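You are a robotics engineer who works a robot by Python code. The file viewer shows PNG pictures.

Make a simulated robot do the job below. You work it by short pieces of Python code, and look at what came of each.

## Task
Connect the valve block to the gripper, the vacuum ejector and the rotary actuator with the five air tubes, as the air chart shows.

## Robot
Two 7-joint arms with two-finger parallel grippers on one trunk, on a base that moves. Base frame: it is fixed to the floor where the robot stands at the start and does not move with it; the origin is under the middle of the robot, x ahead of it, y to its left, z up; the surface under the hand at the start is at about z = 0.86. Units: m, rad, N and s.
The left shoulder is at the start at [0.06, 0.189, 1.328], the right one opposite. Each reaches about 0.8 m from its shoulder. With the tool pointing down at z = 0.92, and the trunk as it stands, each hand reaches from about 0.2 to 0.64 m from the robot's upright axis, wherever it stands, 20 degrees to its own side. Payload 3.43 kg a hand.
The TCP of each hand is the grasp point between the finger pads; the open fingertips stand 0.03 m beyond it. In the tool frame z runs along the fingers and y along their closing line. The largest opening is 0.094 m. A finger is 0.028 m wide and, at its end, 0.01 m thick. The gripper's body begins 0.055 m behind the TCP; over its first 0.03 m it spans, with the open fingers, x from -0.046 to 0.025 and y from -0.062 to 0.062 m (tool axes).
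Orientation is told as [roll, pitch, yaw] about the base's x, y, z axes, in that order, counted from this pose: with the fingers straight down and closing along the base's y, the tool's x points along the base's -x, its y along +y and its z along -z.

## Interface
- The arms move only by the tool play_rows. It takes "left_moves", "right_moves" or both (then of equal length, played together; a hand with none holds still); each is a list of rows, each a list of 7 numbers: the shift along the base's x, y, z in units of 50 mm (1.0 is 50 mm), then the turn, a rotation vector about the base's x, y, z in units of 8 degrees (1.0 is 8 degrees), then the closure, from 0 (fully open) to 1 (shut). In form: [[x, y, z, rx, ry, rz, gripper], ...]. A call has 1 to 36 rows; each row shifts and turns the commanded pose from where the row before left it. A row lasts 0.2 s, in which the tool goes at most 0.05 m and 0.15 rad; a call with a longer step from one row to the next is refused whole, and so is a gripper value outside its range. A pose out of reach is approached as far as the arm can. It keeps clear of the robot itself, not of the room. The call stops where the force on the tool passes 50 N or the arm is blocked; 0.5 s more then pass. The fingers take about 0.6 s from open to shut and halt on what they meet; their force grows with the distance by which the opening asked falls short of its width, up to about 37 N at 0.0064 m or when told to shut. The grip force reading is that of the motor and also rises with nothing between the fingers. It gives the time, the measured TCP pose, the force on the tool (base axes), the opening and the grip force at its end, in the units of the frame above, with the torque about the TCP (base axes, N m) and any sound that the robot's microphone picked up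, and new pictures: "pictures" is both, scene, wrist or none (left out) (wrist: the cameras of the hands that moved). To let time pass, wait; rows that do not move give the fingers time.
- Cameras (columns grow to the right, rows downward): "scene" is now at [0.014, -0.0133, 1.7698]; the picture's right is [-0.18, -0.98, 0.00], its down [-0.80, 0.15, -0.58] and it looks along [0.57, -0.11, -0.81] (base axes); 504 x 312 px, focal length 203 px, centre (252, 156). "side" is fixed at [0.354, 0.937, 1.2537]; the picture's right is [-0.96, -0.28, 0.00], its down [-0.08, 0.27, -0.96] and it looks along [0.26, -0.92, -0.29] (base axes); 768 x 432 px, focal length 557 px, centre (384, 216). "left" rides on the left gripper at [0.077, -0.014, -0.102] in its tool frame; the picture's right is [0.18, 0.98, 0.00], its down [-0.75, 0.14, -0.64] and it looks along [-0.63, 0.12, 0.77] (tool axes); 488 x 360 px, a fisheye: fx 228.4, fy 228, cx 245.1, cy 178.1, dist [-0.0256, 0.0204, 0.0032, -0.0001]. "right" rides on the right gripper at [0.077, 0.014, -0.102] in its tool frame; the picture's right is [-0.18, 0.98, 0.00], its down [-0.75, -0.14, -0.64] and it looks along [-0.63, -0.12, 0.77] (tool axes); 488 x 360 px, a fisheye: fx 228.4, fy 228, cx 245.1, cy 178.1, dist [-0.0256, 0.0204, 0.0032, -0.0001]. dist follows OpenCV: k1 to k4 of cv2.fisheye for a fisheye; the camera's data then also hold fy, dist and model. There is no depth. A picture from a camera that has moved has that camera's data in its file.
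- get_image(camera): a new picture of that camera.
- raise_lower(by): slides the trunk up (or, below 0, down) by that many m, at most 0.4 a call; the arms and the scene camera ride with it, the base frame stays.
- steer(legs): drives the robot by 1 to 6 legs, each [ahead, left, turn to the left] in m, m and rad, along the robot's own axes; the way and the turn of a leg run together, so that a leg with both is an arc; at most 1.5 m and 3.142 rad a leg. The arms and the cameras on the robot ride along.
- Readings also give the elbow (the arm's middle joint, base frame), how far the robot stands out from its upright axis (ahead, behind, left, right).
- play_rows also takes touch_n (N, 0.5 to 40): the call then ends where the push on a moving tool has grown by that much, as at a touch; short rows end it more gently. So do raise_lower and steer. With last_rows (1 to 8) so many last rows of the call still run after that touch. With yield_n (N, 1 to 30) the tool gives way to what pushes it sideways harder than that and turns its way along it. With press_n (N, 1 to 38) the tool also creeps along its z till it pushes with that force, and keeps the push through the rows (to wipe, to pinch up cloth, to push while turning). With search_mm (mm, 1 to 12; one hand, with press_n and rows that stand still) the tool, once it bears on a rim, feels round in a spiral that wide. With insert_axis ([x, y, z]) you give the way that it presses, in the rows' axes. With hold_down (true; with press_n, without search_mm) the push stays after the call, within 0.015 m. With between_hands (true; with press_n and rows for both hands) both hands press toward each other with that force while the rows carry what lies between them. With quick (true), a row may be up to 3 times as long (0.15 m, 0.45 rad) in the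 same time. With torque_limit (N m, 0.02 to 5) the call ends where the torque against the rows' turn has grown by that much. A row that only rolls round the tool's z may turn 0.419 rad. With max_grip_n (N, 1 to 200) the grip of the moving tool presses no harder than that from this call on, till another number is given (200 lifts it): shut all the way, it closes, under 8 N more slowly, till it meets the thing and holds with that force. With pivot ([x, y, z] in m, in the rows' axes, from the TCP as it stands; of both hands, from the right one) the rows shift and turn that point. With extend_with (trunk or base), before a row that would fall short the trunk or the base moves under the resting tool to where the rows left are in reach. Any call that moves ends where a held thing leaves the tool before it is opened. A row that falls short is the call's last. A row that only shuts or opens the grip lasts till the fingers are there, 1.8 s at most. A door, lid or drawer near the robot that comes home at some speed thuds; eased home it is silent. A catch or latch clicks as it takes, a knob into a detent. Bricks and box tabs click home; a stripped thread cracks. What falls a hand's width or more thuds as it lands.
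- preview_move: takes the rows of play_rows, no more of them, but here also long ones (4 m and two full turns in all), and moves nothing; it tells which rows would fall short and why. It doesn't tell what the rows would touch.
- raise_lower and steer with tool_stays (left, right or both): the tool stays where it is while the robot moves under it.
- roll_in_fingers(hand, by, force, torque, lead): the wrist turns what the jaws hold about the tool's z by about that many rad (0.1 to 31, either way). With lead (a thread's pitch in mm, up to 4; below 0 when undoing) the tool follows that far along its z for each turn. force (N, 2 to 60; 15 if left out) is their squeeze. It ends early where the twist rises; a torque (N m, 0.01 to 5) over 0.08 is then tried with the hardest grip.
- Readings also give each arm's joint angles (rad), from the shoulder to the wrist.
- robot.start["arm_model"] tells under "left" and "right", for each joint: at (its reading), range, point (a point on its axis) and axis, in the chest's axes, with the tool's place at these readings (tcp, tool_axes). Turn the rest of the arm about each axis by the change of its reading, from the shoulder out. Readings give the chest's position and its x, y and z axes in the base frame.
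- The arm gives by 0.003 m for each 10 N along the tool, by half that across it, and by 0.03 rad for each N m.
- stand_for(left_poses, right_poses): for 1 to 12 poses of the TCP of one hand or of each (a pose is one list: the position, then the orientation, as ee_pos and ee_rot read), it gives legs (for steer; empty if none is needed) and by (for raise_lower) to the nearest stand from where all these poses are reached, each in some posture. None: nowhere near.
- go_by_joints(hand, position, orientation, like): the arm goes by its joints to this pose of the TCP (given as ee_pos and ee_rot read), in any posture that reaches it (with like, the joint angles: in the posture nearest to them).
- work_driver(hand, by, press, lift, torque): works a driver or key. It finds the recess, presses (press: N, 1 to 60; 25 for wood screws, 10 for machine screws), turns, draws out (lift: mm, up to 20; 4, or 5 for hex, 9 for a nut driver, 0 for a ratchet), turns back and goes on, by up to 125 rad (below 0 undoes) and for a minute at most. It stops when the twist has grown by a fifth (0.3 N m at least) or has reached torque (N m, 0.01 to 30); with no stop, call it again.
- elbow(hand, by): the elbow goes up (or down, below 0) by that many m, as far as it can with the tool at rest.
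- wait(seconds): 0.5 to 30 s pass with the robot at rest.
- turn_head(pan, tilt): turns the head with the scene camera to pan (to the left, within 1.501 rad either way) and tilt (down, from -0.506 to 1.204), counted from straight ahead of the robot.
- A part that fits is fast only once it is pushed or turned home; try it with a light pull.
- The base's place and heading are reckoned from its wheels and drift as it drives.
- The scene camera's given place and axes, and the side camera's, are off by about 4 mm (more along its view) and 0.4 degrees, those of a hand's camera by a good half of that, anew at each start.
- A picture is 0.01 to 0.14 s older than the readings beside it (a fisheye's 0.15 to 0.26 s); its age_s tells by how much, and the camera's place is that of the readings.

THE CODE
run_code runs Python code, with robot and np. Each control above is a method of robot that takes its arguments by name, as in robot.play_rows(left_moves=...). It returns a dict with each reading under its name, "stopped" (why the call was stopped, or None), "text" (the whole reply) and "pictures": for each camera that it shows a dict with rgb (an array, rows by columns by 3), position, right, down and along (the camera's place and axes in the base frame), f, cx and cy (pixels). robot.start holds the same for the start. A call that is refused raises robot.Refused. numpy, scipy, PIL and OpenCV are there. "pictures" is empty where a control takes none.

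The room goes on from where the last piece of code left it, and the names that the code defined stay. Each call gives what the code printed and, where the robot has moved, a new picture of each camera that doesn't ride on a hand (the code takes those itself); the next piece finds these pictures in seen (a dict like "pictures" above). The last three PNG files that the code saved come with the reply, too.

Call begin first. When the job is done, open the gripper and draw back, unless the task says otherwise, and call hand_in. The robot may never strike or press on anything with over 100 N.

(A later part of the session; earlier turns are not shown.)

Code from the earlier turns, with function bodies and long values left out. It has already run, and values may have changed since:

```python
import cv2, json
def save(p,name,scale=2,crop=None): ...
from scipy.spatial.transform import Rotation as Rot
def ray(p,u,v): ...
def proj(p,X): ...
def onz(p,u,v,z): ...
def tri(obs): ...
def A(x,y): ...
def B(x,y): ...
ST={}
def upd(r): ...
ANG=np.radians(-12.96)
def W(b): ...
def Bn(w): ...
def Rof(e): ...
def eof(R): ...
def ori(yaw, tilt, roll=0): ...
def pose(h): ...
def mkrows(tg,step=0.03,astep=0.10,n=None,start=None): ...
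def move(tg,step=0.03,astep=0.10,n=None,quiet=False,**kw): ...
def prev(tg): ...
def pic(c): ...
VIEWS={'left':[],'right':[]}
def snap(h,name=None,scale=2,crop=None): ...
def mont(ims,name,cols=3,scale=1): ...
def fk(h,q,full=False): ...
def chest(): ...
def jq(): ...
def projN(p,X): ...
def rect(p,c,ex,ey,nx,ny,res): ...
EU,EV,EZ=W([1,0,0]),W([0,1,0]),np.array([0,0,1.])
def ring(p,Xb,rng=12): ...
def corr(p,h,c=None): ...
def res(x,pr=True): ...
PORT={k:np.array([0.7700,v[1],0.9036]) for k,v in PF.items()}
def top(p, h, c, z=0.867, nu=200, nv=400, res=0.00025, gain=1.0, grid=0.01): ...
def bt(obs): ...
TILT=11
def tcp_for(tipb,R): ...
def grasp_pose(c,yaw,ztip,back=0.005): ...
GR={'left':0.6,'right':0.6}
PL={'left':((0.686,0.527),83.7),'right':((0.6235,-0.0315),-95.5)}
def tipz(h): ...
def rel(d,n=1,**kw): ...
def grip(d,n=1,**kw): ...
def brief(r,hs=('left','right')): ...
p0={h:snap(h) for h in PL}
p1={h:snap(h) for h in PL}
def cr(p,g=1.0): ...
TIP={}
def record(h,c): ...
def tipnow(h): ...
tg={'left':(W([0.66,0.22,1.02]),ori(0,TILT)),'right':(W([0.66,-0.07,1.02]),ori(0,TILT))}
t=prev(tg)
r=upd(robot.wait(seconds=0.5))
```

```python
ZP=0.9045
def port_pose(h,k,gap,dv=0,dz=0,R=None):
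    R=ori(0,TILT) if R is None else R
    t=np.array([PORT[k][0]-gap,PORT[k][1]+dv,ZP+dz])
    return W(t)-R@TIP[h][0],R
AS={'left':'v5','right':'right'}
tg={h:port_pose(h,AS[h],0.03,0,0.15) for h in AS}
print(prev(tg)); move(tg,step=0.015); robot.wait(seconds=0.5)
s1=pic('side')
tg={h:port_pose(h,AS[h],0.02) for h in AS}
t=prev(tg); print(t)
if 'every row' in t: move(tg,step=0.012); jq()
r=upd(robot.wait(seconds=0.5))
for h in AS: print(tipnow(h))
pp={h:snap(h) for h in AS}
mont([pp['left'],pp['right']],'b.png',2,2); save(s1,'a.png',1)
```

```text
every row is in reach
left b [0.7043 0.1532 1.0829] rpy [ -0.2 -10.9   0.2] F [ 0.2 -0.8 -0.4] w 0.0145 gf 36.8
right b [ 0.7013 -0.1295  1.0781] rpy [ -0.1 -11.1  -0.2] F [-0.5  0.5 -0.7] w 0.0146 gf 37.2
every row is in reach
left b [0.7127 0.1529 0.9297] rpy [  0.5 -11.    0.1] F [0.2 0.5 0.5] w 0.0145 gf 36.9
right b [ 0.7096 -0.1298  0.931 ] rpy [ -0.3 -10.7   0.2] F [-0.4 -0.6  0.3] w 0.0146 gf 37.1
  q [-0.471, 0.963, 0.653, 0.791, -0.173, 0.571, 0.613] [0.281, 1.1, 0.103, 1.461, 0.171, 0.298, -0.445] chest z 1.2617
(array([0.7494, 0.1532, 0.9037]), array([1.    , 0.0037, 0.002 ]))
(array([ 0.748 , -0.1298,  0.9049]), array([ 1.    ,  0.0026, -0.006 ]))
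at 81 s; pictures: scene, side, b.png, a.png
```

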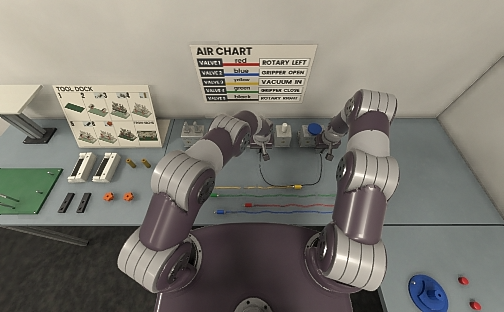

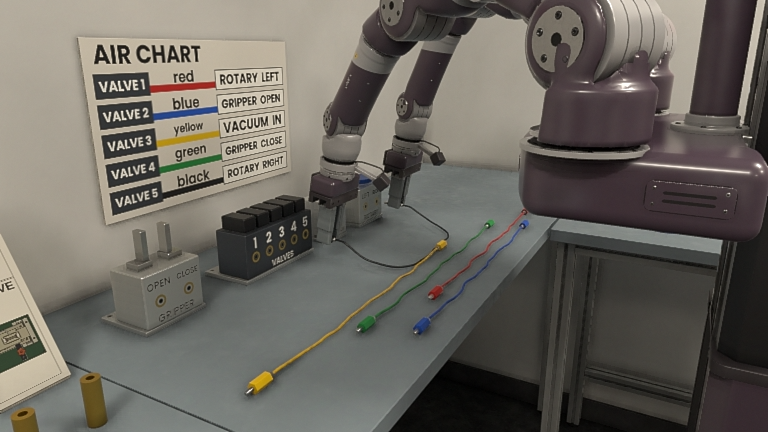

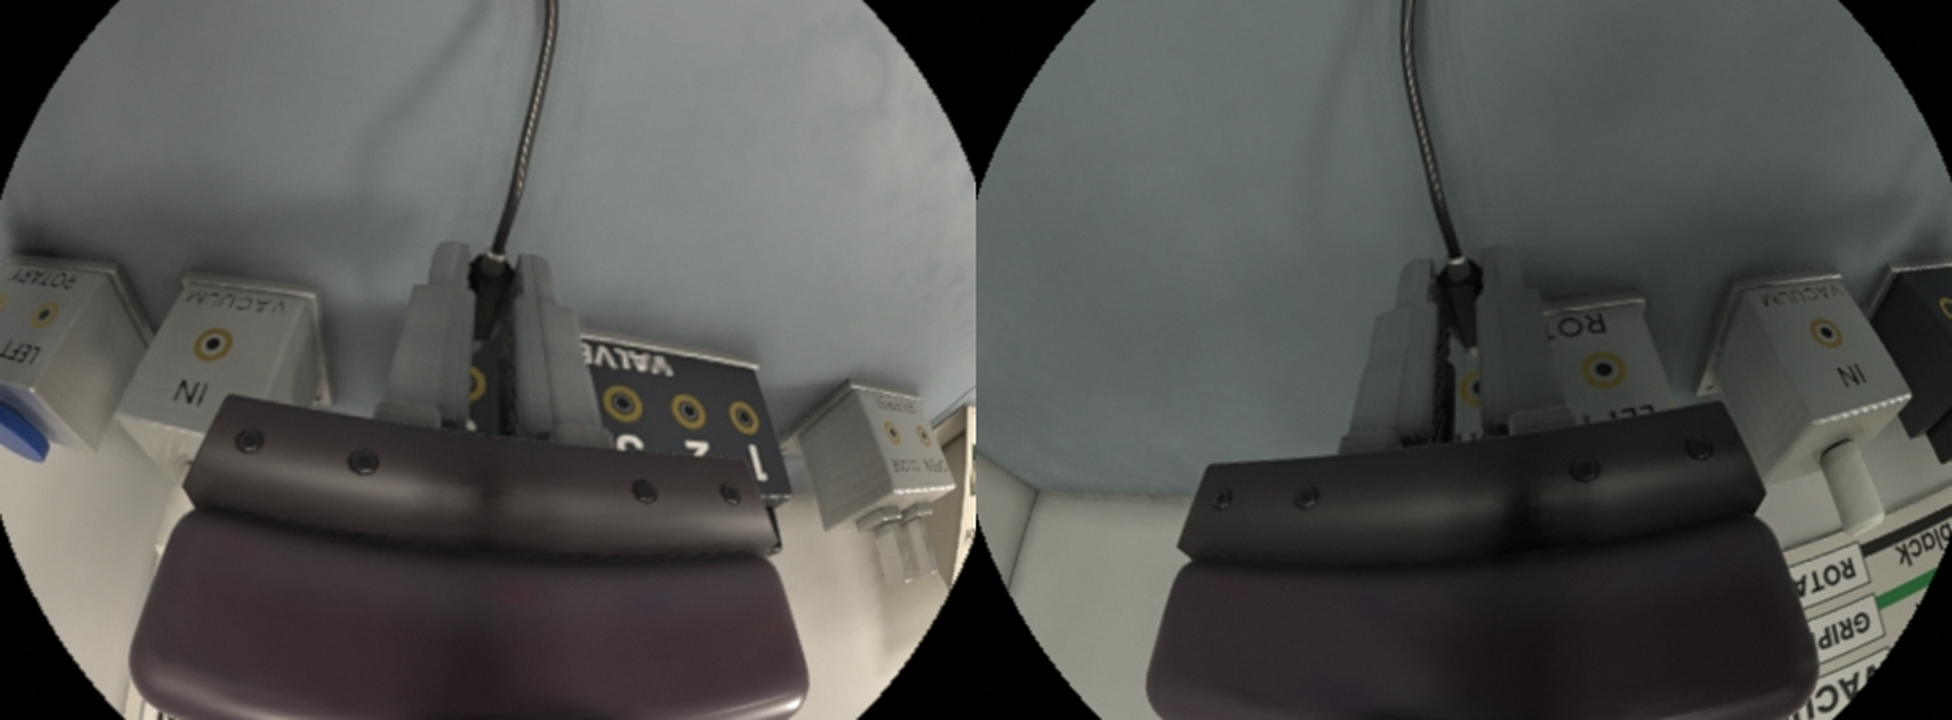

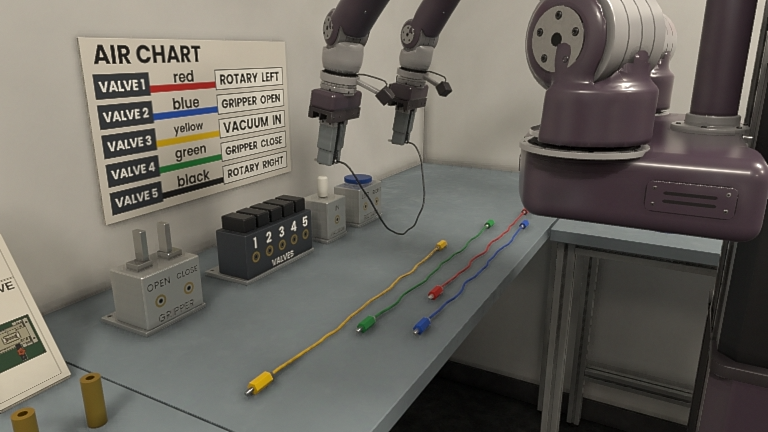

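```python
def overlay(p,h,k,g=1.0,sc_=8,box=(215,115,275,215)):
    q=corr(p,h); im=np.clip(p['rgb'][box[1]:box[3],box[0]:box[2]].astype(float)*g,0,255).astype(np.uint8)
    im=cv2.resize(im,None,fx=sc_,fy=sc_,interpolation=cv2.INTER_CUBIC)
    def dr(X,col):
        uv=(projN(q,X)-box[:2]+0.5)*sc_-0.5
        cv2.polylines(im,[np.round(uv).astype(np.int32)],True,col,1,cv2.LINE_AA)
    P,R=p['tcp']; t=P+R@TIP[h][0]; f=R@TIP[h][1]; l=R[:,1]; up=np.cross(f,l)
    def circ(c,r,n,a=l,b=up): 
        th=np.arange(n)*2*np.pi/n; return c+r*(np.cos(th)[:,None]*a+np.sin(th)[:,None]*b)
    dr(circ(t,0.003,16),(0,255,0)); dr(circ(t-0.012*f,0.008,6),(0,255,0)); dr(circ(t-0.040*f,0.008,6),(0,255,0)); dr(circ(t-0.048*f,0.004,16),(0,255,0))
    if k:
        dr(circ(W(PORT[k]),0.0095,24,EV,EZ),(255,0,0)); dr(circ(W(PORT[k]),0.003,24,EV,EZ),(255,0,0))
    return im
def portcheck(p,h):
    out=[]
    for k,X in PORT.items():
        if np.linalg.norm(W(X)-p['position'])<0.25:
            Xn,s,_=ring(corr(p,h),X,5)
            if s>0.92: out.append((k,np.round((Xn-X)[1:]*1000,1).tolist()))
    print(h,out)
for h in AS: portcheck(pp[h],h)
mont([overlay(pp['left'],'left','v5',1.5),overlay(pp['right'],'right','right',1.8)],'a.png',2)
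save(pic('side'),'b.png',8,(290,190,420,270))
```

```text
left [('v1', [1.5, -0.8]), ('v2', [1.2, -0.8]), ('v3', [0.8, -0.8]), ('vac', [-0.3, -0.8])]
right [('vac', [-0.8, 0.5]), ('left', [-1.0, 0.8])]
at 81 s; pictures: a.png, b.png
```

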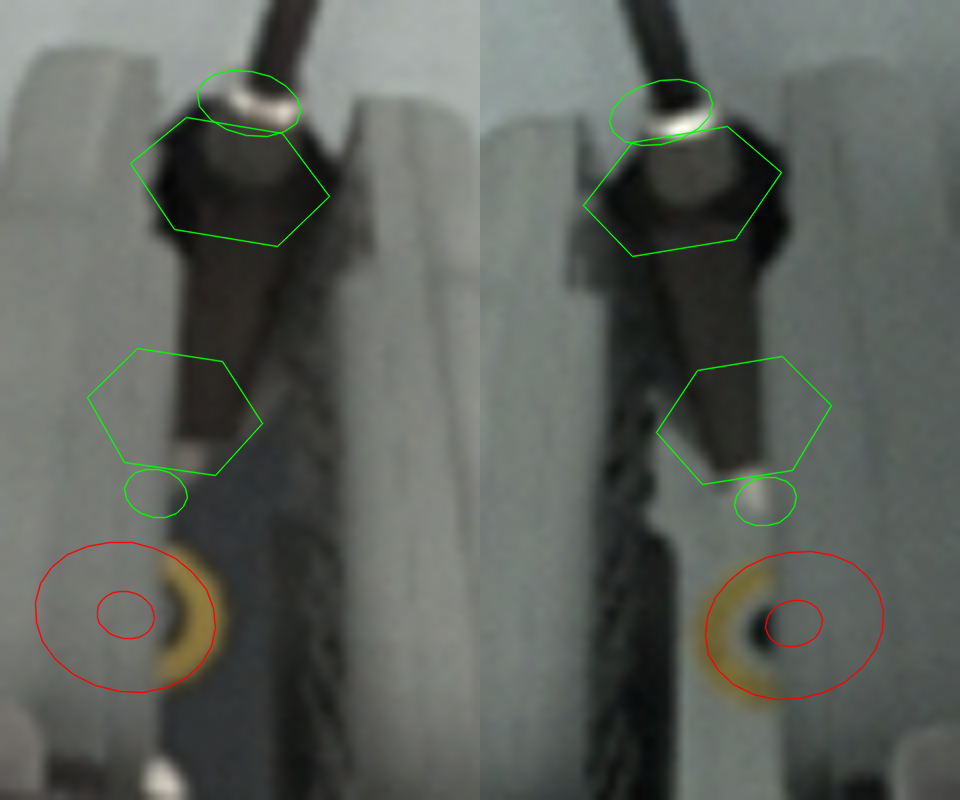

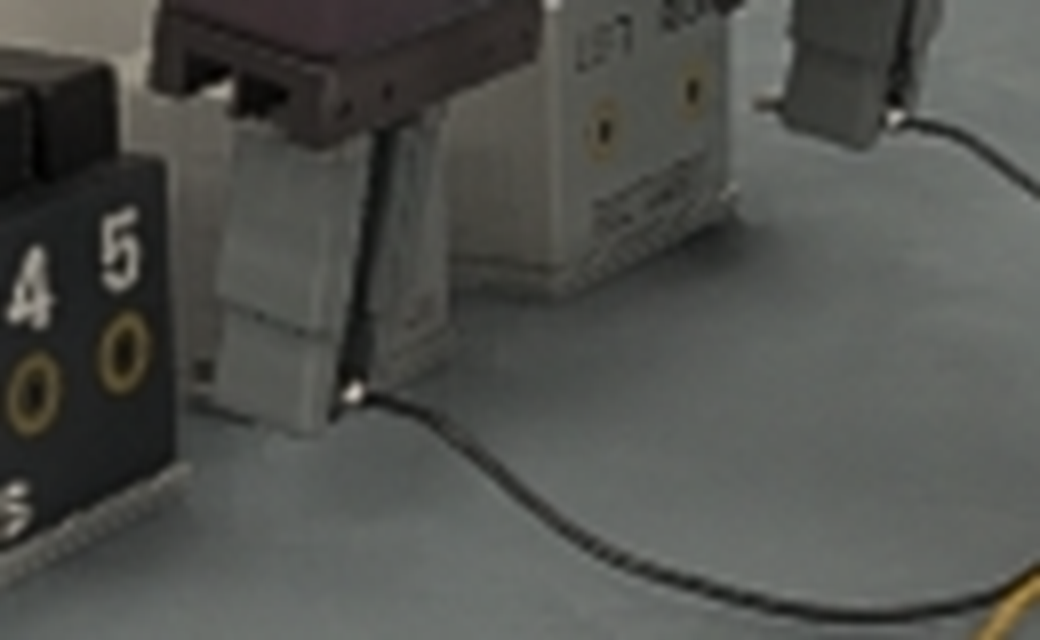

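```python
def depth(h,k):
    t,f=tipnow(h); d=(t-np.array([PORT[k][0],PORT[k][1],ZP]))*1000; print('   tip-port mm',np.round(d,1)); return d
h,k='left','v5'
r=move({h:port_pose(h,k,0.005)},step=0.008); depth(h,k)
r=move({h:port_pose(h,k,-0.014)},step=0.0015,touch_n=5); depth(h,k)
r=upd(robot.wait(seconds=0.5)); brief(r,[h]); depth(h,k)
p=snap(h); save(overlay(p,h,k,1.5),'a.png',1); save(pic('side'),'b.png',8,(270,190,400,270))
```

```text
left b [0.7298 0.1519 0.9318] rpy [ -0.3 -11.3  -0.3] F [ 0.9 -0.1 -0.2] w 0.0145 gf 36.6
   tip-port mm [-3.5 -1.6  1.5]
left b [0.7375 0.1517 0.9306] rpy [ -0.4 -11.2  -0.1] F [ 0.8 -3.7 -0.8] w 0.0145 gf 36.5
   | ["stopped in row 9 (left hand): the force on the tool changed by as much as was asked; the commanded pose now lies on the row's line, as far along as the tool got"]
   tip-port mm [ 4.2 -1.9  0.2]
left b [0.7375 0.1517 0.9306] rpy [ -0.4 -11.2  -0.1] F [ 0.8 -3.  -0.9] w 0.0145 gf 36.9
   tip-port mm [ 4.2 -1.9  0.2]
at 85 s; pictures: scene, side, a.png, b.png
```

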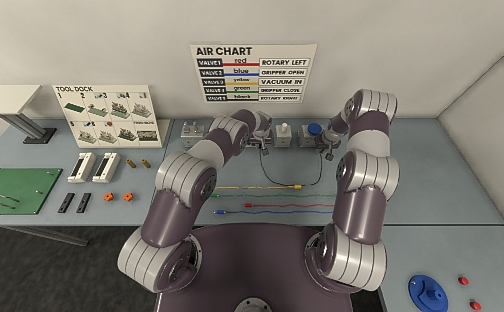

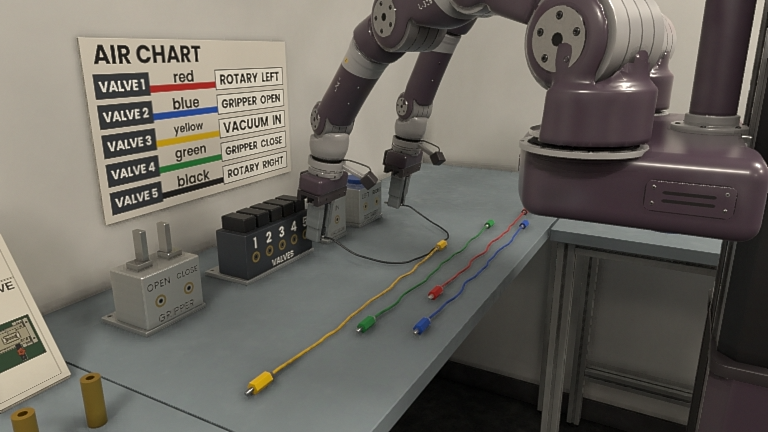

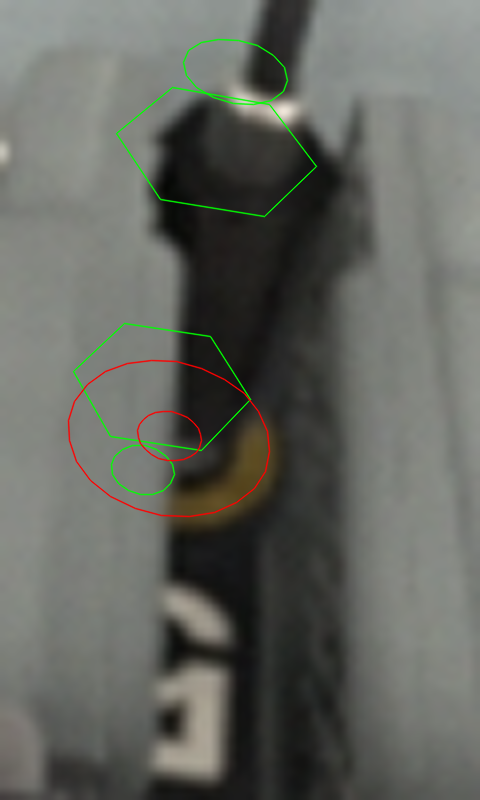

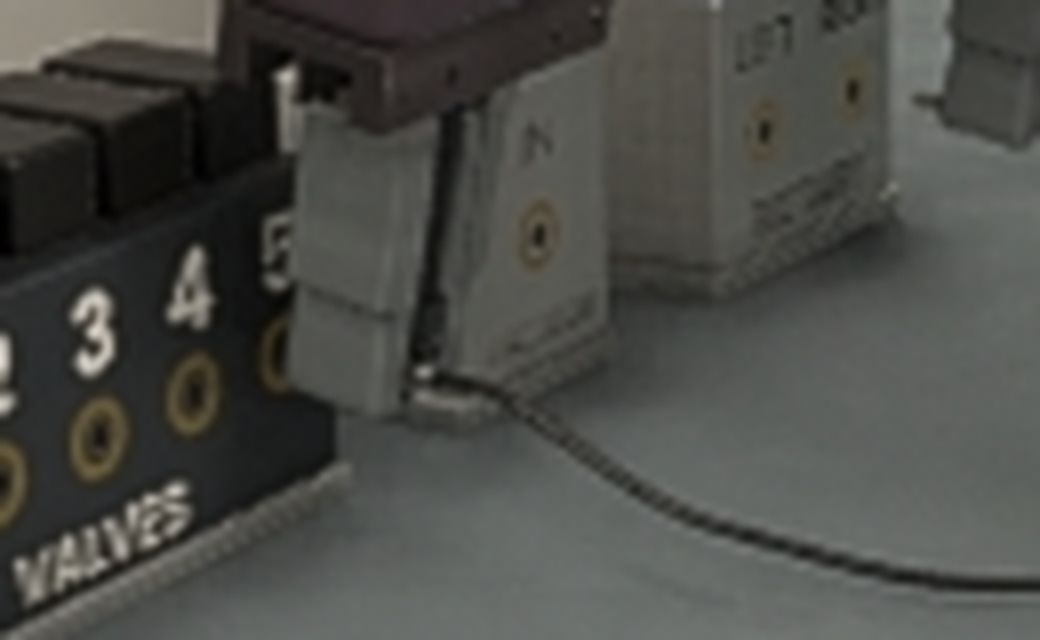

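```python
for h in VIEWS:
    for p in VIEWS[h]:
        P,R=p['tcp']; M=np.array([p['right'],p['down'],p['along']]).T
        if p is VIEWS[h][0]: M0=R.T@M
        print(h,np.round(R.T@(p['position']-P)*1000,1),np.round(Rot.from_matrix(M0.T@R.T@M).as_rotvec()*1000,1))
```

```text
left [  77.8  -12.9 -101.6] [0. 0. 0.]
left [  76.7  -13.1 -101.4] [-0.7  1.  -1.9]
left [  75.1  -13.6 -100.8] [1.2 3.2 0.6]
left [  75.   -12.1 -101.6] [1.2 0.3 0.3]
left [  76.   -12.2 -101.2] [3.7 1.4 2.2]
left [  75.2  -13.6 -102.3] [ 1.2 -0.5  4.4]
left [  76.1  -13.1 -101.8] [-0.3  2.7  1.9]
left [  75.   -12.5 -100.8] [2.7 0.2 0.9]
left [  75.8  -12.5 -100.5] [-2.2  3.3  1.1]
left [  76.5  -12.4 -102.1] [1.4 0.9 1.6]
left [  74.3  -13.2 -102.1] [1.3 3.  1.4]
left [  76.5  -15.9 -101.4] [-0.5  1.8 -1. ]
left [  74.8  -14.4 -100.4] [1.1 3.5 1.3]
left [  77.   -15.8 -101.7] [-0.6  2.6  1.4]
left [  77.1  -14.7 -101.3] [0.2 2.3 1.8]
left [  76.   -14.3 -103.6] [1.9 1.6 0.3]
left [  76.6  -12.9 -101.5] [ 1.3 -0.9  0.6]
left [  74.3  -12.  -101.6] [-0.2  3.5 -0.2]
right [  77.1   15.2 -101.5] [0. 0. 0.]
right [  77.1   14.8 -101.5] [ 0.9 -1.  -1.1]
right [  76.6   15.6 -101.5] [2.7 0.6 0.4]
right [  76.8   15.  -101.4] [ 0.  -0.7  1.5]
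right [  77.8   14.4 -100.9] [ 1.9 -1.6 -0.6]
right [  77.3   13.6 -100.2] [ 0.2 -1.3 -0.2]
right [  77.3   14.7 -101.5] [ 0.5 -2.3 -0.7]
right [  76.    14.6 -101.6] [ 0.5 -2.2  0.1]
right [  78.1   14.3 -101.6] [-1.   0.4 -1.3]
right [  77.9   14.8 -101.8] [1.2 0.  1.6]
right [  77.2   15.8 -101.1] [-1.   0.7  1.6]
right [  77.1   14.1 -100.5] [ 1.5  0.7 -0. ]
right [  75.5   14.9 -100.9] [-0.6 -0.5  0.9]
right [  77.4   13.5 -102.9] [ 0.8 -0.9  1. ]
right [  76.8   13.1 -101.4] [ 0.5 -0.6 -0. ]
right [  75.9   15.5 -100.8] [ 0.7 -1.7 -0.1]
right [  76.    14.3 -101.2] [-0.7  0.1 -0.8]
at 85 s; pictures: none, as the robot has not moved
```

```python
h,k='left','v5'
r=rel({h:[0,-0.0005,0]}); depth(h,k)
r=rel({h:[0,0,0]},8,press_n=15,insert_axis=list(map(float,EU))); depth(h,k)
r=upd(robot.wait(seconds=0.5)); brief(r,[h]); depth(h,k)
p=snap(h); save(overlay(p,h,k,1.5),'a.png',1); save(pic('side'),'b.png',8,(270,190,400,270))
```

```text
left b [0.7375 0.1517 0.9306] rpy [ -0.4 -11.2  -0.1] F [ 0.2 -3.1 -1.2] w 0.0145 gf 36.7
   tip-port mm [ 4.2 -1.9  0.2]
left b [0.7451 0.1528 0.9303] rpy [ -0.1 -10.3  -0.1] F [-9.7 -2.8  2.1] w 0.0145 gf 37.2
   | ['heard: snap']
   tip-port mm [11.4 -0.5 -0.7]
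left b [0.7451 0.1528 0.9302] rpy [ -0.1 -10.4  -0.1] F [-10.1  -2.2   2. ] w 0.0145 gf 37.3
   tip-port mm [11.5 -0.5 -0.7]
at 88 s; pictures: scene, side, a.png, b.png
```

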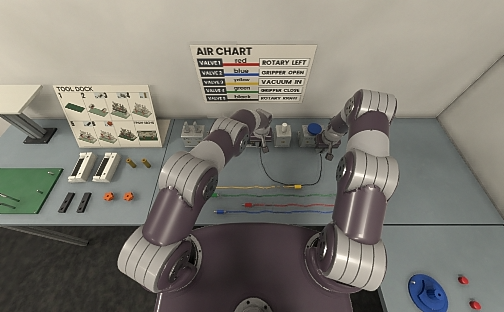

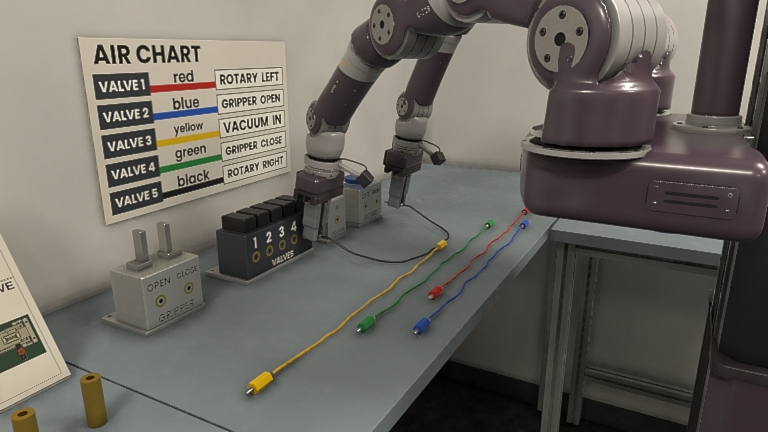

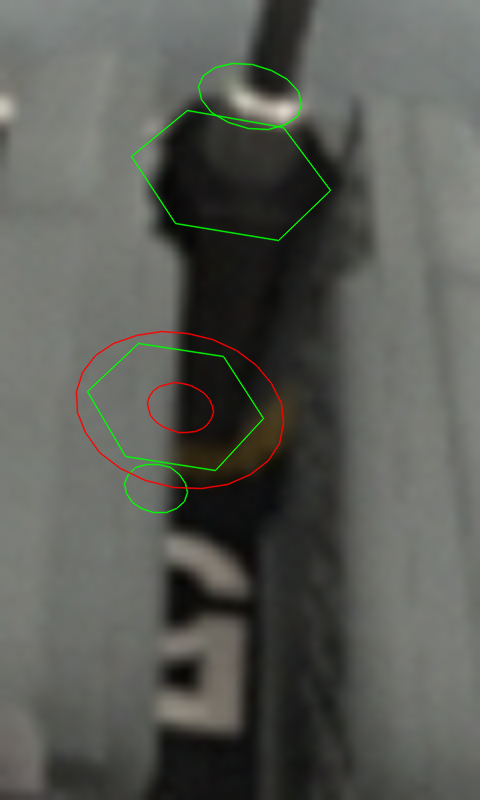

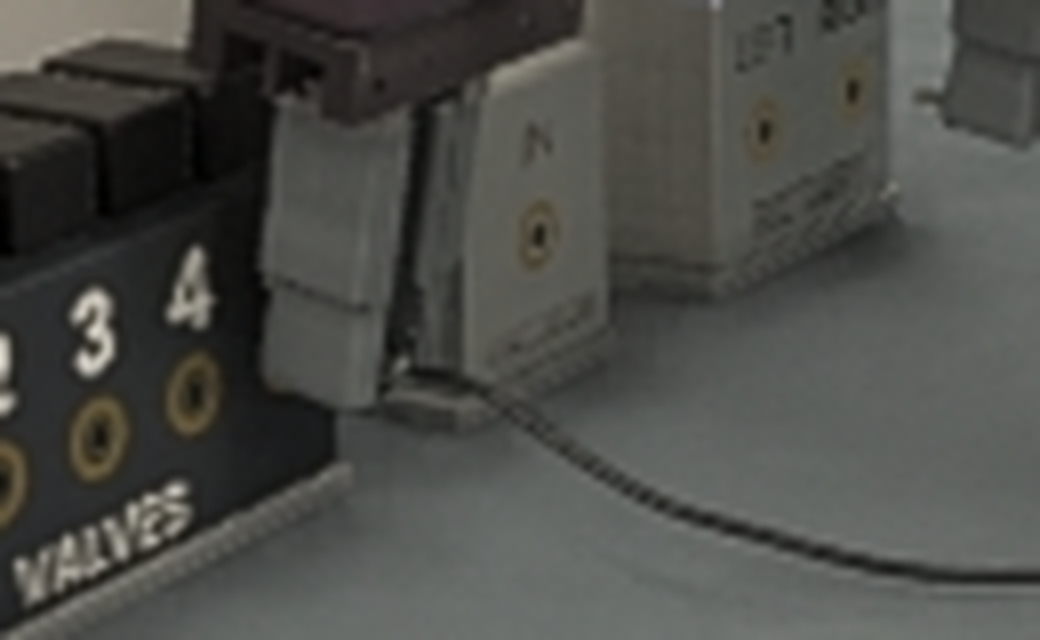

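```python
h,k='left','v5'
r=rel({h:[0,0,0]},6,press_n=18,insert_axis=list(map(float,EU))); depth(h,k)
r=upd(robot.wait(seconds=0.5)); brief(r,[h]); depth(h,k)
for i in range(7):
    r=rel({h:[-0.001,0,0]}); r=upd(robot.wait(seconds=0.5)); F=Bn(r[h+'_mean force']); print('   F',F); depth(h,k)
    if F[0]>3.5: break
```

```text
left b [0.7471 0.1524 0.9316] rpy [-0.1 -9.9 -0.2] F [-15.   -3.1   3. ] w 0.0145 gf 37.1
   tip-port mm [13.2 -0.9  0.4]
left b [0.7471 0.1524 0.9316] rpy [-0.1 -9.9 -0.2] F [-19.7  -4.6   3.3] w 0.0145 gf 37.0
   tip-port mm [13.2 -0.9  0.4]
left b [0.747  0.1525 0.9315] rpy [  0.  -10.1  -0.3] F [-16.7  -3.2   4.2] w 0.0145 gf 37.0
   F [-17.8147  -3.4738   4.54  ]
   tip-port mm [13.2 -0.9  0.4]
left b [0.747  0.1525 0.9315] rpy [ -0.1 -10.3  -0.4] F [-14.   -3.8   4.5] w 0.0145 gf 36.6
   F [-13.0564  -4.1745   4.52  ]
   tip-port mm [13.3 -1.   0.4]
left b [0.7469 0.1525 0.9314] rpy [ -0.1 -10.4  -0.2] F [-10.9  -3.4   1.7] w 0.0145 gf 37.0
   F [-10.4819  -4.3927   2.23  ]
   tip-port mm [13.3 -0.9  0.5]
left b [0.7469 0.1524 0.9314] rpy [ -0.1 -10.4  -0. ] F [-9.4 -4.3  2.2] w 0.0145 gf 36.8
   F [-10.3231  -4.5921   2.16  ]
   tip-port mm [13.3 -0.9  0.5]
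left b [0.7469 0.1525 0.9314] rpy [ -0.1 -10.4  -0. ] F [-8.4 -4.   1.5] w 0.0145 gf 37.3
   F [-8.1065 -4.236   1.37  ]
   tip-port mm [13.3 -0.8  0.4]
left b [0.7469 0.1524 0.9313] rpy [ -0.1 -10.6   0.1] F [-4.  -2.7 -0.1] w 0.0145 gf 37.2
   F [-4.1452 -1.6517  0.57  ]
   tip-port mm [13.3 -0.8  0.5]
left b [0.7469 0.1524 0.9313] rpy [ -0.1 -10.7   0.1] F [-3.1 -1.8  0.8] w 0.0145 gf 36.9
   F [-3.5055 -1.1761  0.27  ]
   tip-port mm [13.3 -0.8  0.5]
at 96 s; pictures: scene, side
```

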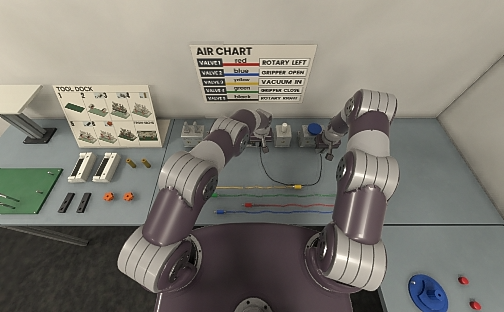

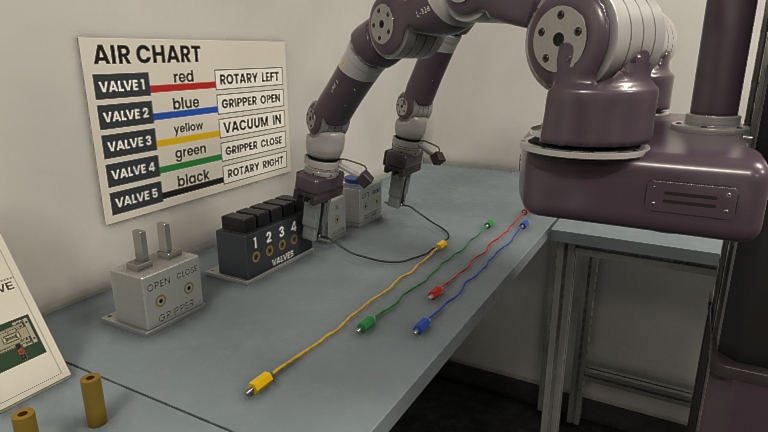

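```python
def pulltest(h,k,maxn=14,Fp=3.5):
    d0=None
    for i in range(maxn):
        F=Bn(ST[h+'_mean force']) if i else Bn(ST[h+'_force'])
        s=0.001 if F[0]>-6 else 0.002
        rows={h+'_moves':[[*map(float,W([-s,0,0])/0.05),0,0,0,GR[h]]]}
        r=upd(robot.play_rows(**rows)); snd=[l for l in r['text'].split('\n') if l.startswith('heard')]
        r=upd(robot.wait(seconds=0.5)); F=Bn(r[h+'_mean force'])
        d=(tipnow(h)[0][0]-PORT[k][0])*1000
        print('  pull F',np.round(F,1),'depth %.1f'%d,snd)
        if F[0]>Fp: return True
        if d<7: return False
    return False
print(pulltest('left','v5',6))
```

```text
pull F [-1.4 -2.6 -0.5] depth 13.4 []
  pull F [ 0.9 -3.6 -0.8] depth 13.3 []
  pull F [ 3.5 -0.9 -0.8] depth 13.3 []
  pull F [ 5.9  0.2 -1. ] depth 11.5 []
True
at 99 s; pictures: scene, side
```

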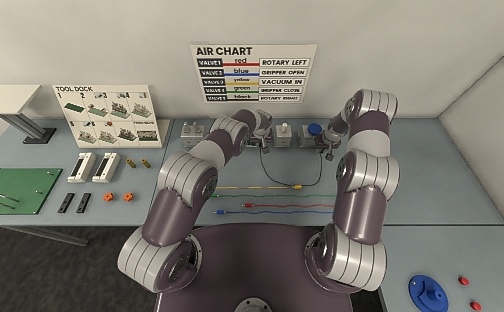

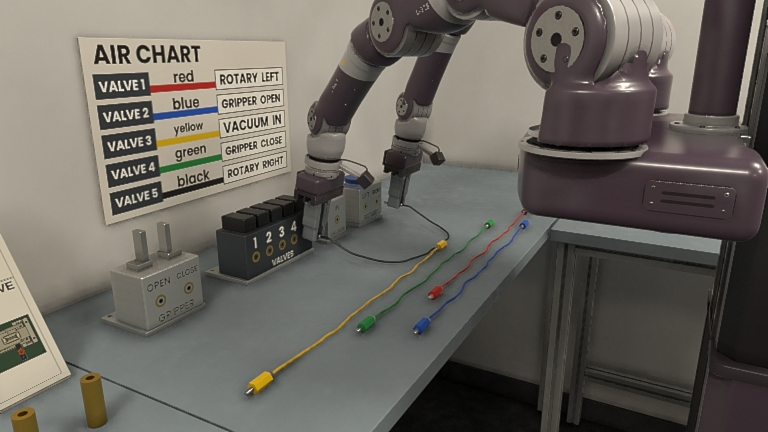

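```python
h,k='left','v5'
r=rel({h:[0.004,0,0]},2); r=upd(robot.wait(seconds=0.5)); brief(r,[h]); depth(h,k)
grip({h:0.76},2)
r=rel({h:[-0.008,0,0.03]},3)
r=rel({h:[-0.03,0,0.03]},2); upd(robot.wait(seconds=0.5))
p=snap(h); save(p,'a.png',4,(145,60,345,220))
h,k='right','right'
r=move({h:port_pose(h,k,0.005,dv=-0.0008)},step=0.008); depth(h,k)
r=rel({h:[0.010,0,0]},7,touch_n=6); depth(h,k)
r=upd(robot.wait(seconds=0.5)); brief(r,[h])
p=snap(h); save(overlay(p,h,k,1.8),'c.png',1); save(pic('side'),'b.png',8,(270,190,400,270))
```

```text
left b [0.745  0.1525 0.9303] rpy [ -0.1 -11.    0.2] F [-0.4  0.  -0.2] w 0.0145 gf 36.8
left b [0.7451 0.1525 0.9303] rpy [ -0.1 -10.9   0.2] F [-0.6  0.2  0.1] w 0.0145 gf 36.8
   tip-port mm [11.6 -0.6 -0.3]
left b [0.747  0.1526 0.9299] rpy [  0.  -10.9   0.2] F [ 0.1 -0.2  0.1] w 0.0224 gf 0.1
left b [0.7403 0.1527 0.9608] rpy [  0.  -10.9   0.2] F [ 0.8 -0.8  0.3] w 0.0224 gf 0.0
left b [0.71   0.1544 0.9918] rpy [  0.  -11.    0.1] F [ 0.3  0.4 -0.5] w 0.0224 gf 0.0
right b [ 0.7251 -0.1306  0.9298] rpy [ -0.2 -10.9   0.2] F [ 0.5  0.3 -0.5] w 0.0146 gf 36.8
   tip-port mm [-6.4 -0.2 -0.7]
right b [ 0.7346 -0.1319  0.9303] rpy [ -0.2 -10.7   0.2] F [-0.8 -2.2 -0.4] w 0.0146 gf 37.1
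   tip-port mm [ 3.  -1.5 -0.4]
right b [ 0.7348 -0.1318  0.9304] rpy [ -0.2 -10.5   0.1] F [-1.3 -3.  -0.3] w 0.0146 gf 37.0
at 107 s; pictures: scene, side, a.png, c.png, b.png
```

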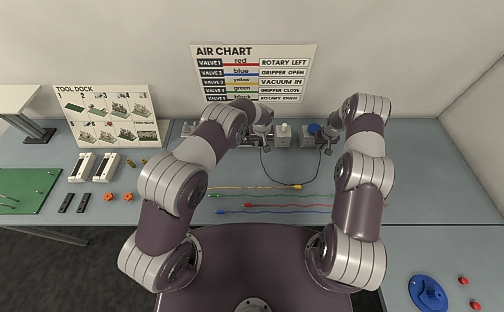

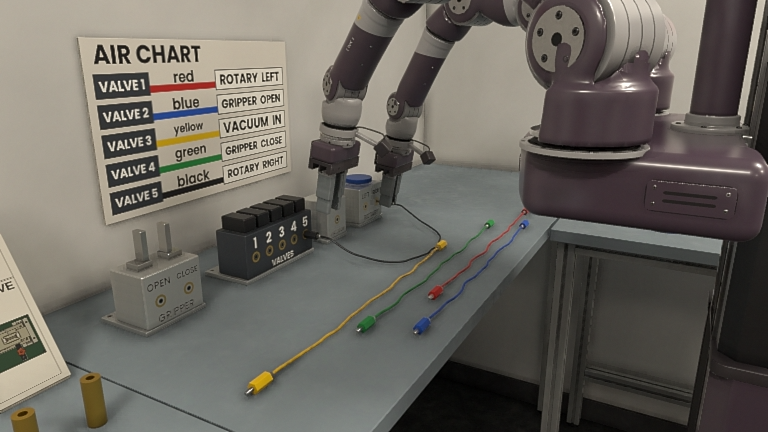

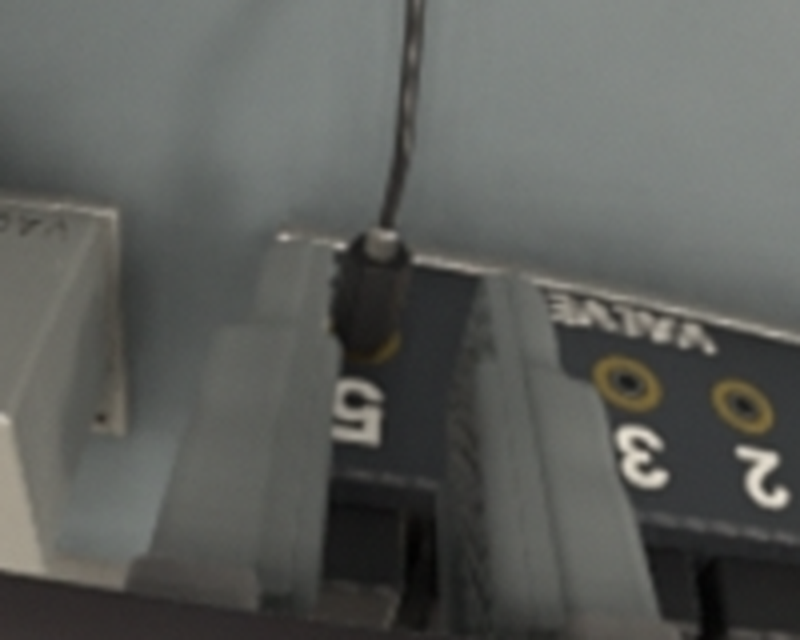

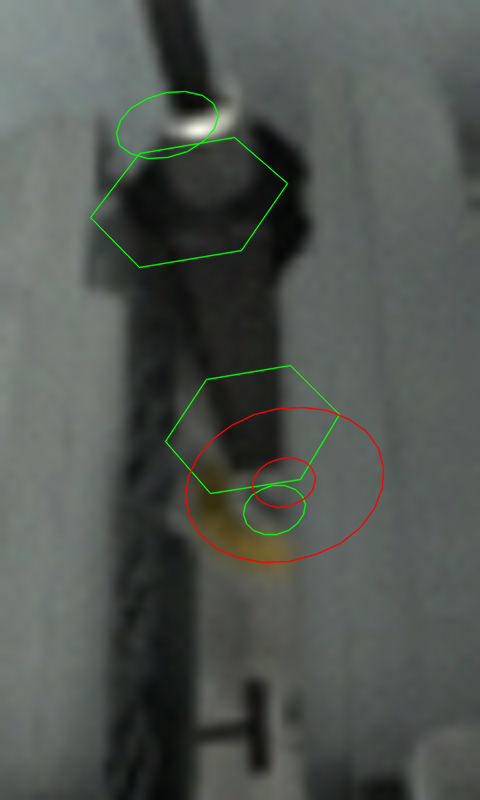

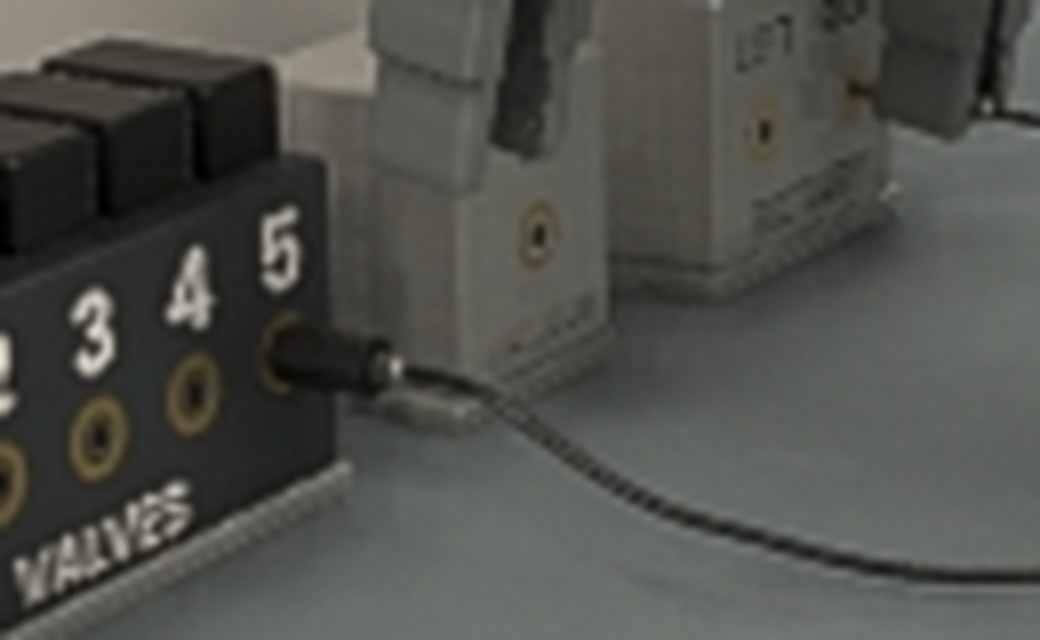

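```python
h,k='right','right'
r=rel({h:[0,-0.001,0]}); depth(h,k)
r=rel({h:[0,0,0]},10,press_n=15,insert_axis=list(map(float,EU))); depth(h,k)
r=upd(robot.wait(seconds=0.5)); brief(r,[h]); depth(h,k)
if 'snap' in r['text'] or depth(h,k)[0]>9: print(pulltest(h,k))
```

```text
right b [ 0.7348 -0.1318  0.9304] rpy [ -0.2 -10.5   0.1] F [-2.2 -2.7 -1.2] w 0.0146 gf 36.7
   tip-port mm [ 3.1 -1.5 -0.3]
right b [ 0.7446 -0.1321  0.9299] rpy [ -0.2 -10.4  -0. ] F [-9.  -2.3  1.1] w 0.0146 gf 36.5
   | ['heard: snap']
   tip-port mm [12.9 -1.9 -0.9]
right b [ 0.7446 -0.1321  0.9299] rpy [ -0.2 -10.5  -0. ] F [-9.  -3.8  1.7] w 0.0146 gf 37.4
   tip-port mm [12.9 -1.9 -0.8]
   tip-port mm [12.9 -1.9 -0.8]
  pull F [-4.9 -1.2 -0.9] depth 13.0 []
  pull F [-2.8 -1.  -1.4] depth 13.0 []
  pull F [-0.3 -0.5 -1.8] depth 12.9 []
  pull F [ 2.5 -0.4 -2.2] depth 13.0 []
  pull F [ 4.6 -1.8 -2.3] depth 12.9 []
True
at 114 s; pictures: scene, side
```

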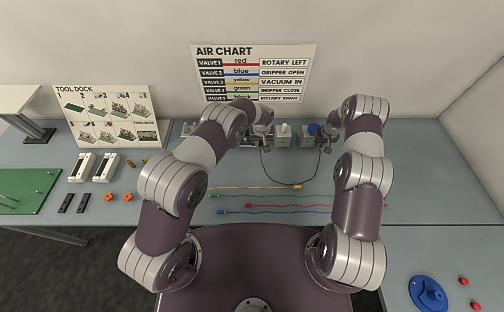

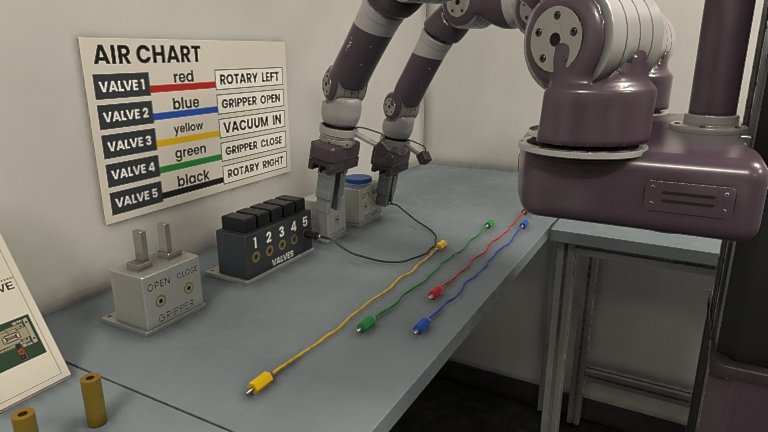

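```python
def release(h):
    rel({h:[0.003,0,0]},2); grip({h:0.77},2)
    rel({h:[-0.008,0,0.03]},3); rel({h:[-0.03,0,0.04]},2)
release('right')
GR={'left':0.65,'right':0.65}
move({'left':(W([0.60,0.45,1.0]),ori(40,TILT)),'right':(W([0.60,-0.05,1.0]),ori(-40,TILT))}); jq()
PL={'left':((0.548,0.547),90.),'right':((0.555,-0.018),-90.)}
def hover(z=0.905):
    tg={h:grasp_pose(*PL[h],z) for h in PL}
    t=prev(tg)
    if 'every row' not in t: print(t); return
    move(tg,step=0.02); jq(); upd(robot.wait(seconds=0.5)); return look()
def look():
    pp={h:snap(h) for h in PL}
    mont([top(pp[h],h,PL[h][0],z=0.8665,nu=300,gain=1.0 if h=='left' else 1.5) for h in PL],'a.png',2,2)
    mont([pp[h] for h in PL],'b.png',2,2); return pp
pp=hover()
```

```text
right b [ 0.7444 -0.1321  0.9297] rpy [ -0.2 -10.8  -0.1] F [ 1.5 -2.7 -1.5] w 0.0146 gf 36.5
right b [ 0.7445 -0.1307  0.9308] rpy [ -0.2 -10.8  -0.1] F [ 0.2 -0.8 -0.3] w 0.0214 gf 0.1
right b [ 0.7366 -0.1294  0.959 ] rpy [ -0.1 -10.8  -0.1] F [ 0.6  0.4 -0.2] w 0.0214 gf 0.0
right b [ 0.7075 -0.1315  1.0001] rpy [ -0.2 -10.9  -0.1] F [ 0.4 -0.3  0.6] w 0.0214 gf 0.0
left b [0.5996 0.4487 0.9998] rpy [  0.1 -11.2  39.7] F [ 0.3 -0.  -0.3] w 0.0326 gf 0.0
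right b [ 0.5995 -0.0499  1.0004] rpy [ -0.2 -10.9 -39.6] F [0.  0.3 0.3] w 0.0324 gf 0.1
  q [0.134, 0.204, 1.052, 1.449, -0.379, 0.288, 0.916] [0.072, 0.45, 0.614, 1.773, -0.663, 0.182, 1.264] chest z 1.26
left b [0.545  0.539  0.9343] rpy [  0.1 -10.9  90.5] F [-0.4  0.2  0.3] w 0.0326 gf 0.1
right b [ 0.5555 -0.0083  0.9352] rpy [  0.3 -10.9 -90.3] F [ 0.2 -0.1 -0.3] w 0.0324 gf 0.2
  q [0.37, 0.286, 1.318, 1.147, -0.513, 0.368, 1.689] [-0.093, 0.394, 1.056, 1.438, -0.641, 0.321, 2.285] chest z 1.2598
at 124 s; pictures: scene, side, a.png, b.png
```

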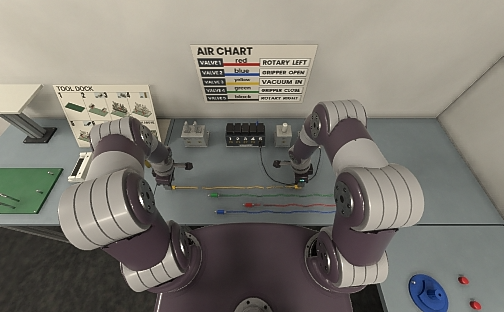

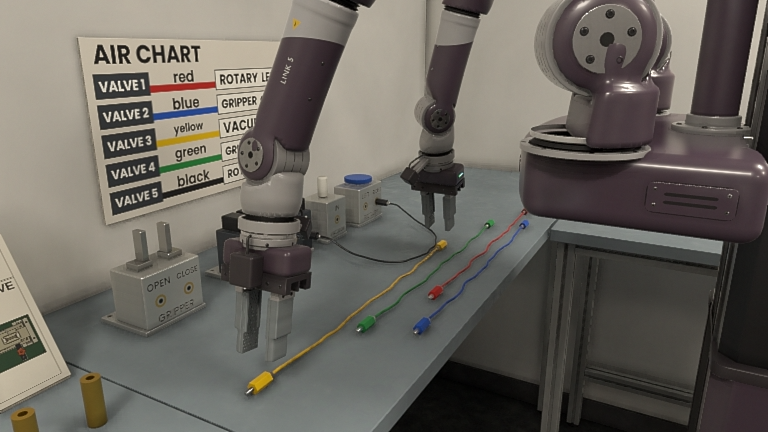

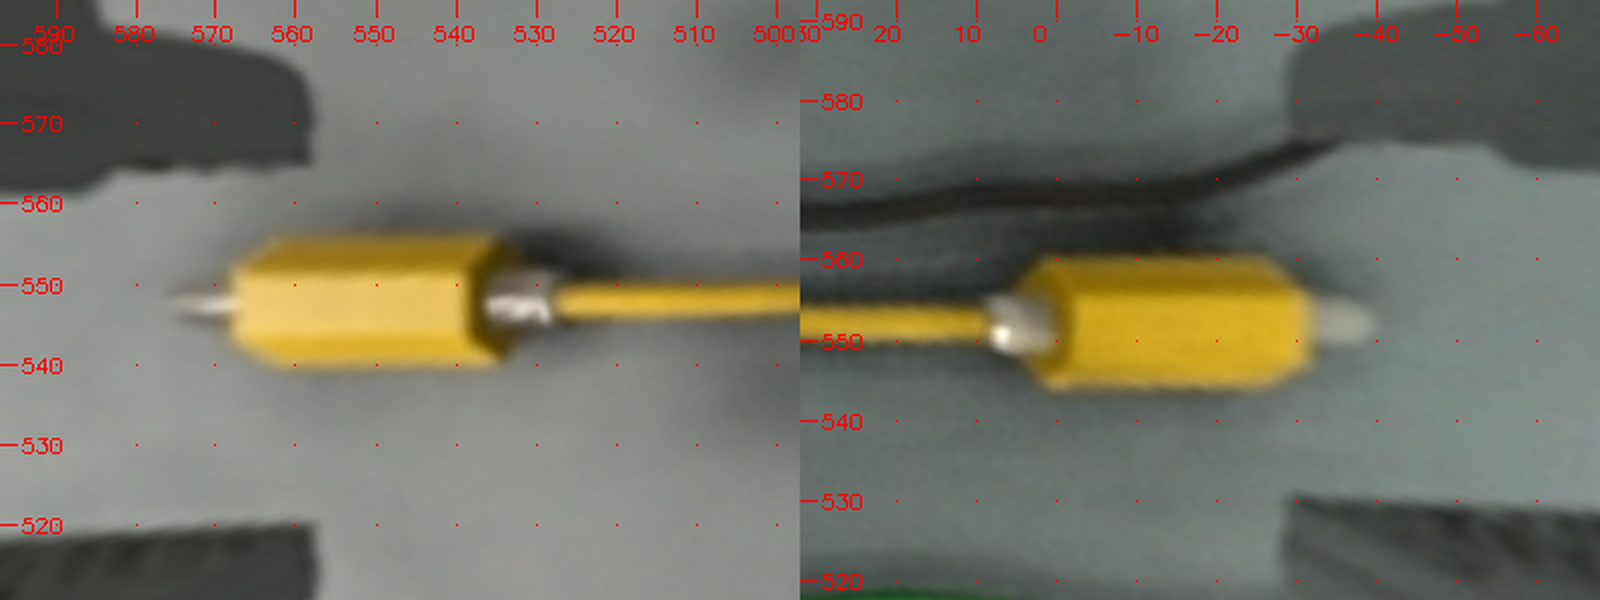

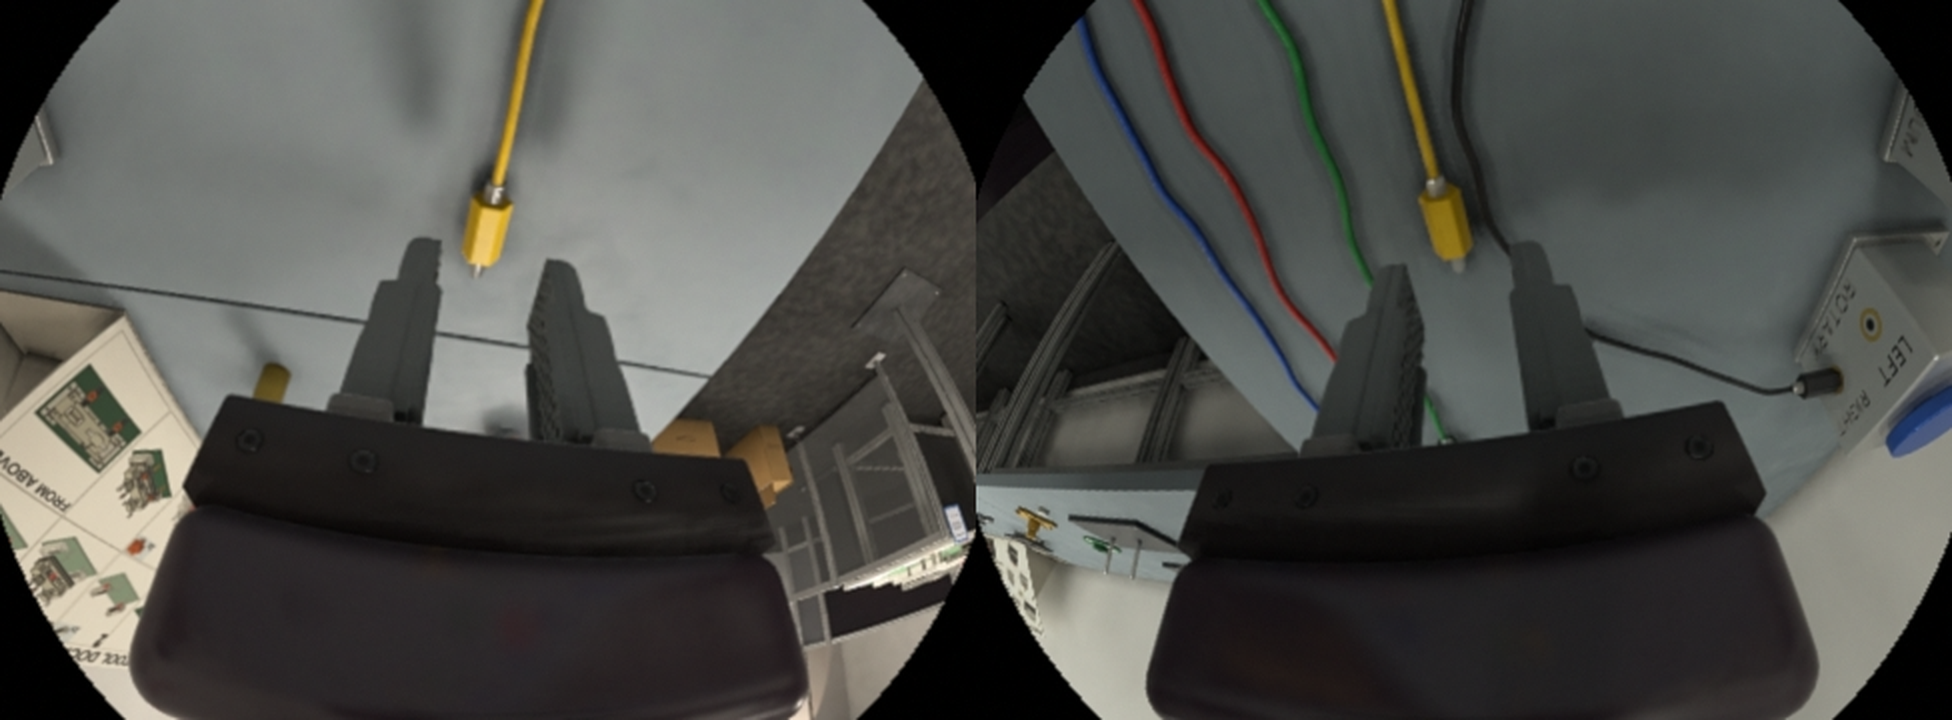

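```python
PL={'left':((0.548,0.5495),90.),'right':((0.5522,-0.0135),-90.3)}
GR={'left':0.68,'right':0.74}
tg={'left':grasp_pose(*PL['left'],0.878),'right':grasp_pose((0.5522,-0.072),-90.3,0.878)}
move(tg,step=0.015); upd(robot.wait(seconds=0.5))
p=snap('right'); save(top(p,'right',(0.56,-0.03),z=0.863,nu=300,nv=400,res=0.0004,gain=1.5),'a.png',3)
```

```text
left b [0.5526 0.5366 0.9073] rpy [ -0.1 -11.1  89.6] F [ 0.3 -0.  -0.8] w 0.03 gf 0.1
right b [ 0.5518 -0.0597  0.9091] rpy [ -0.1 -11.1 -90.2] F [0.3 0.5 0.6] w 0.0245 gf 0.1
at 126 s; pictures: scene, side, a.png
```

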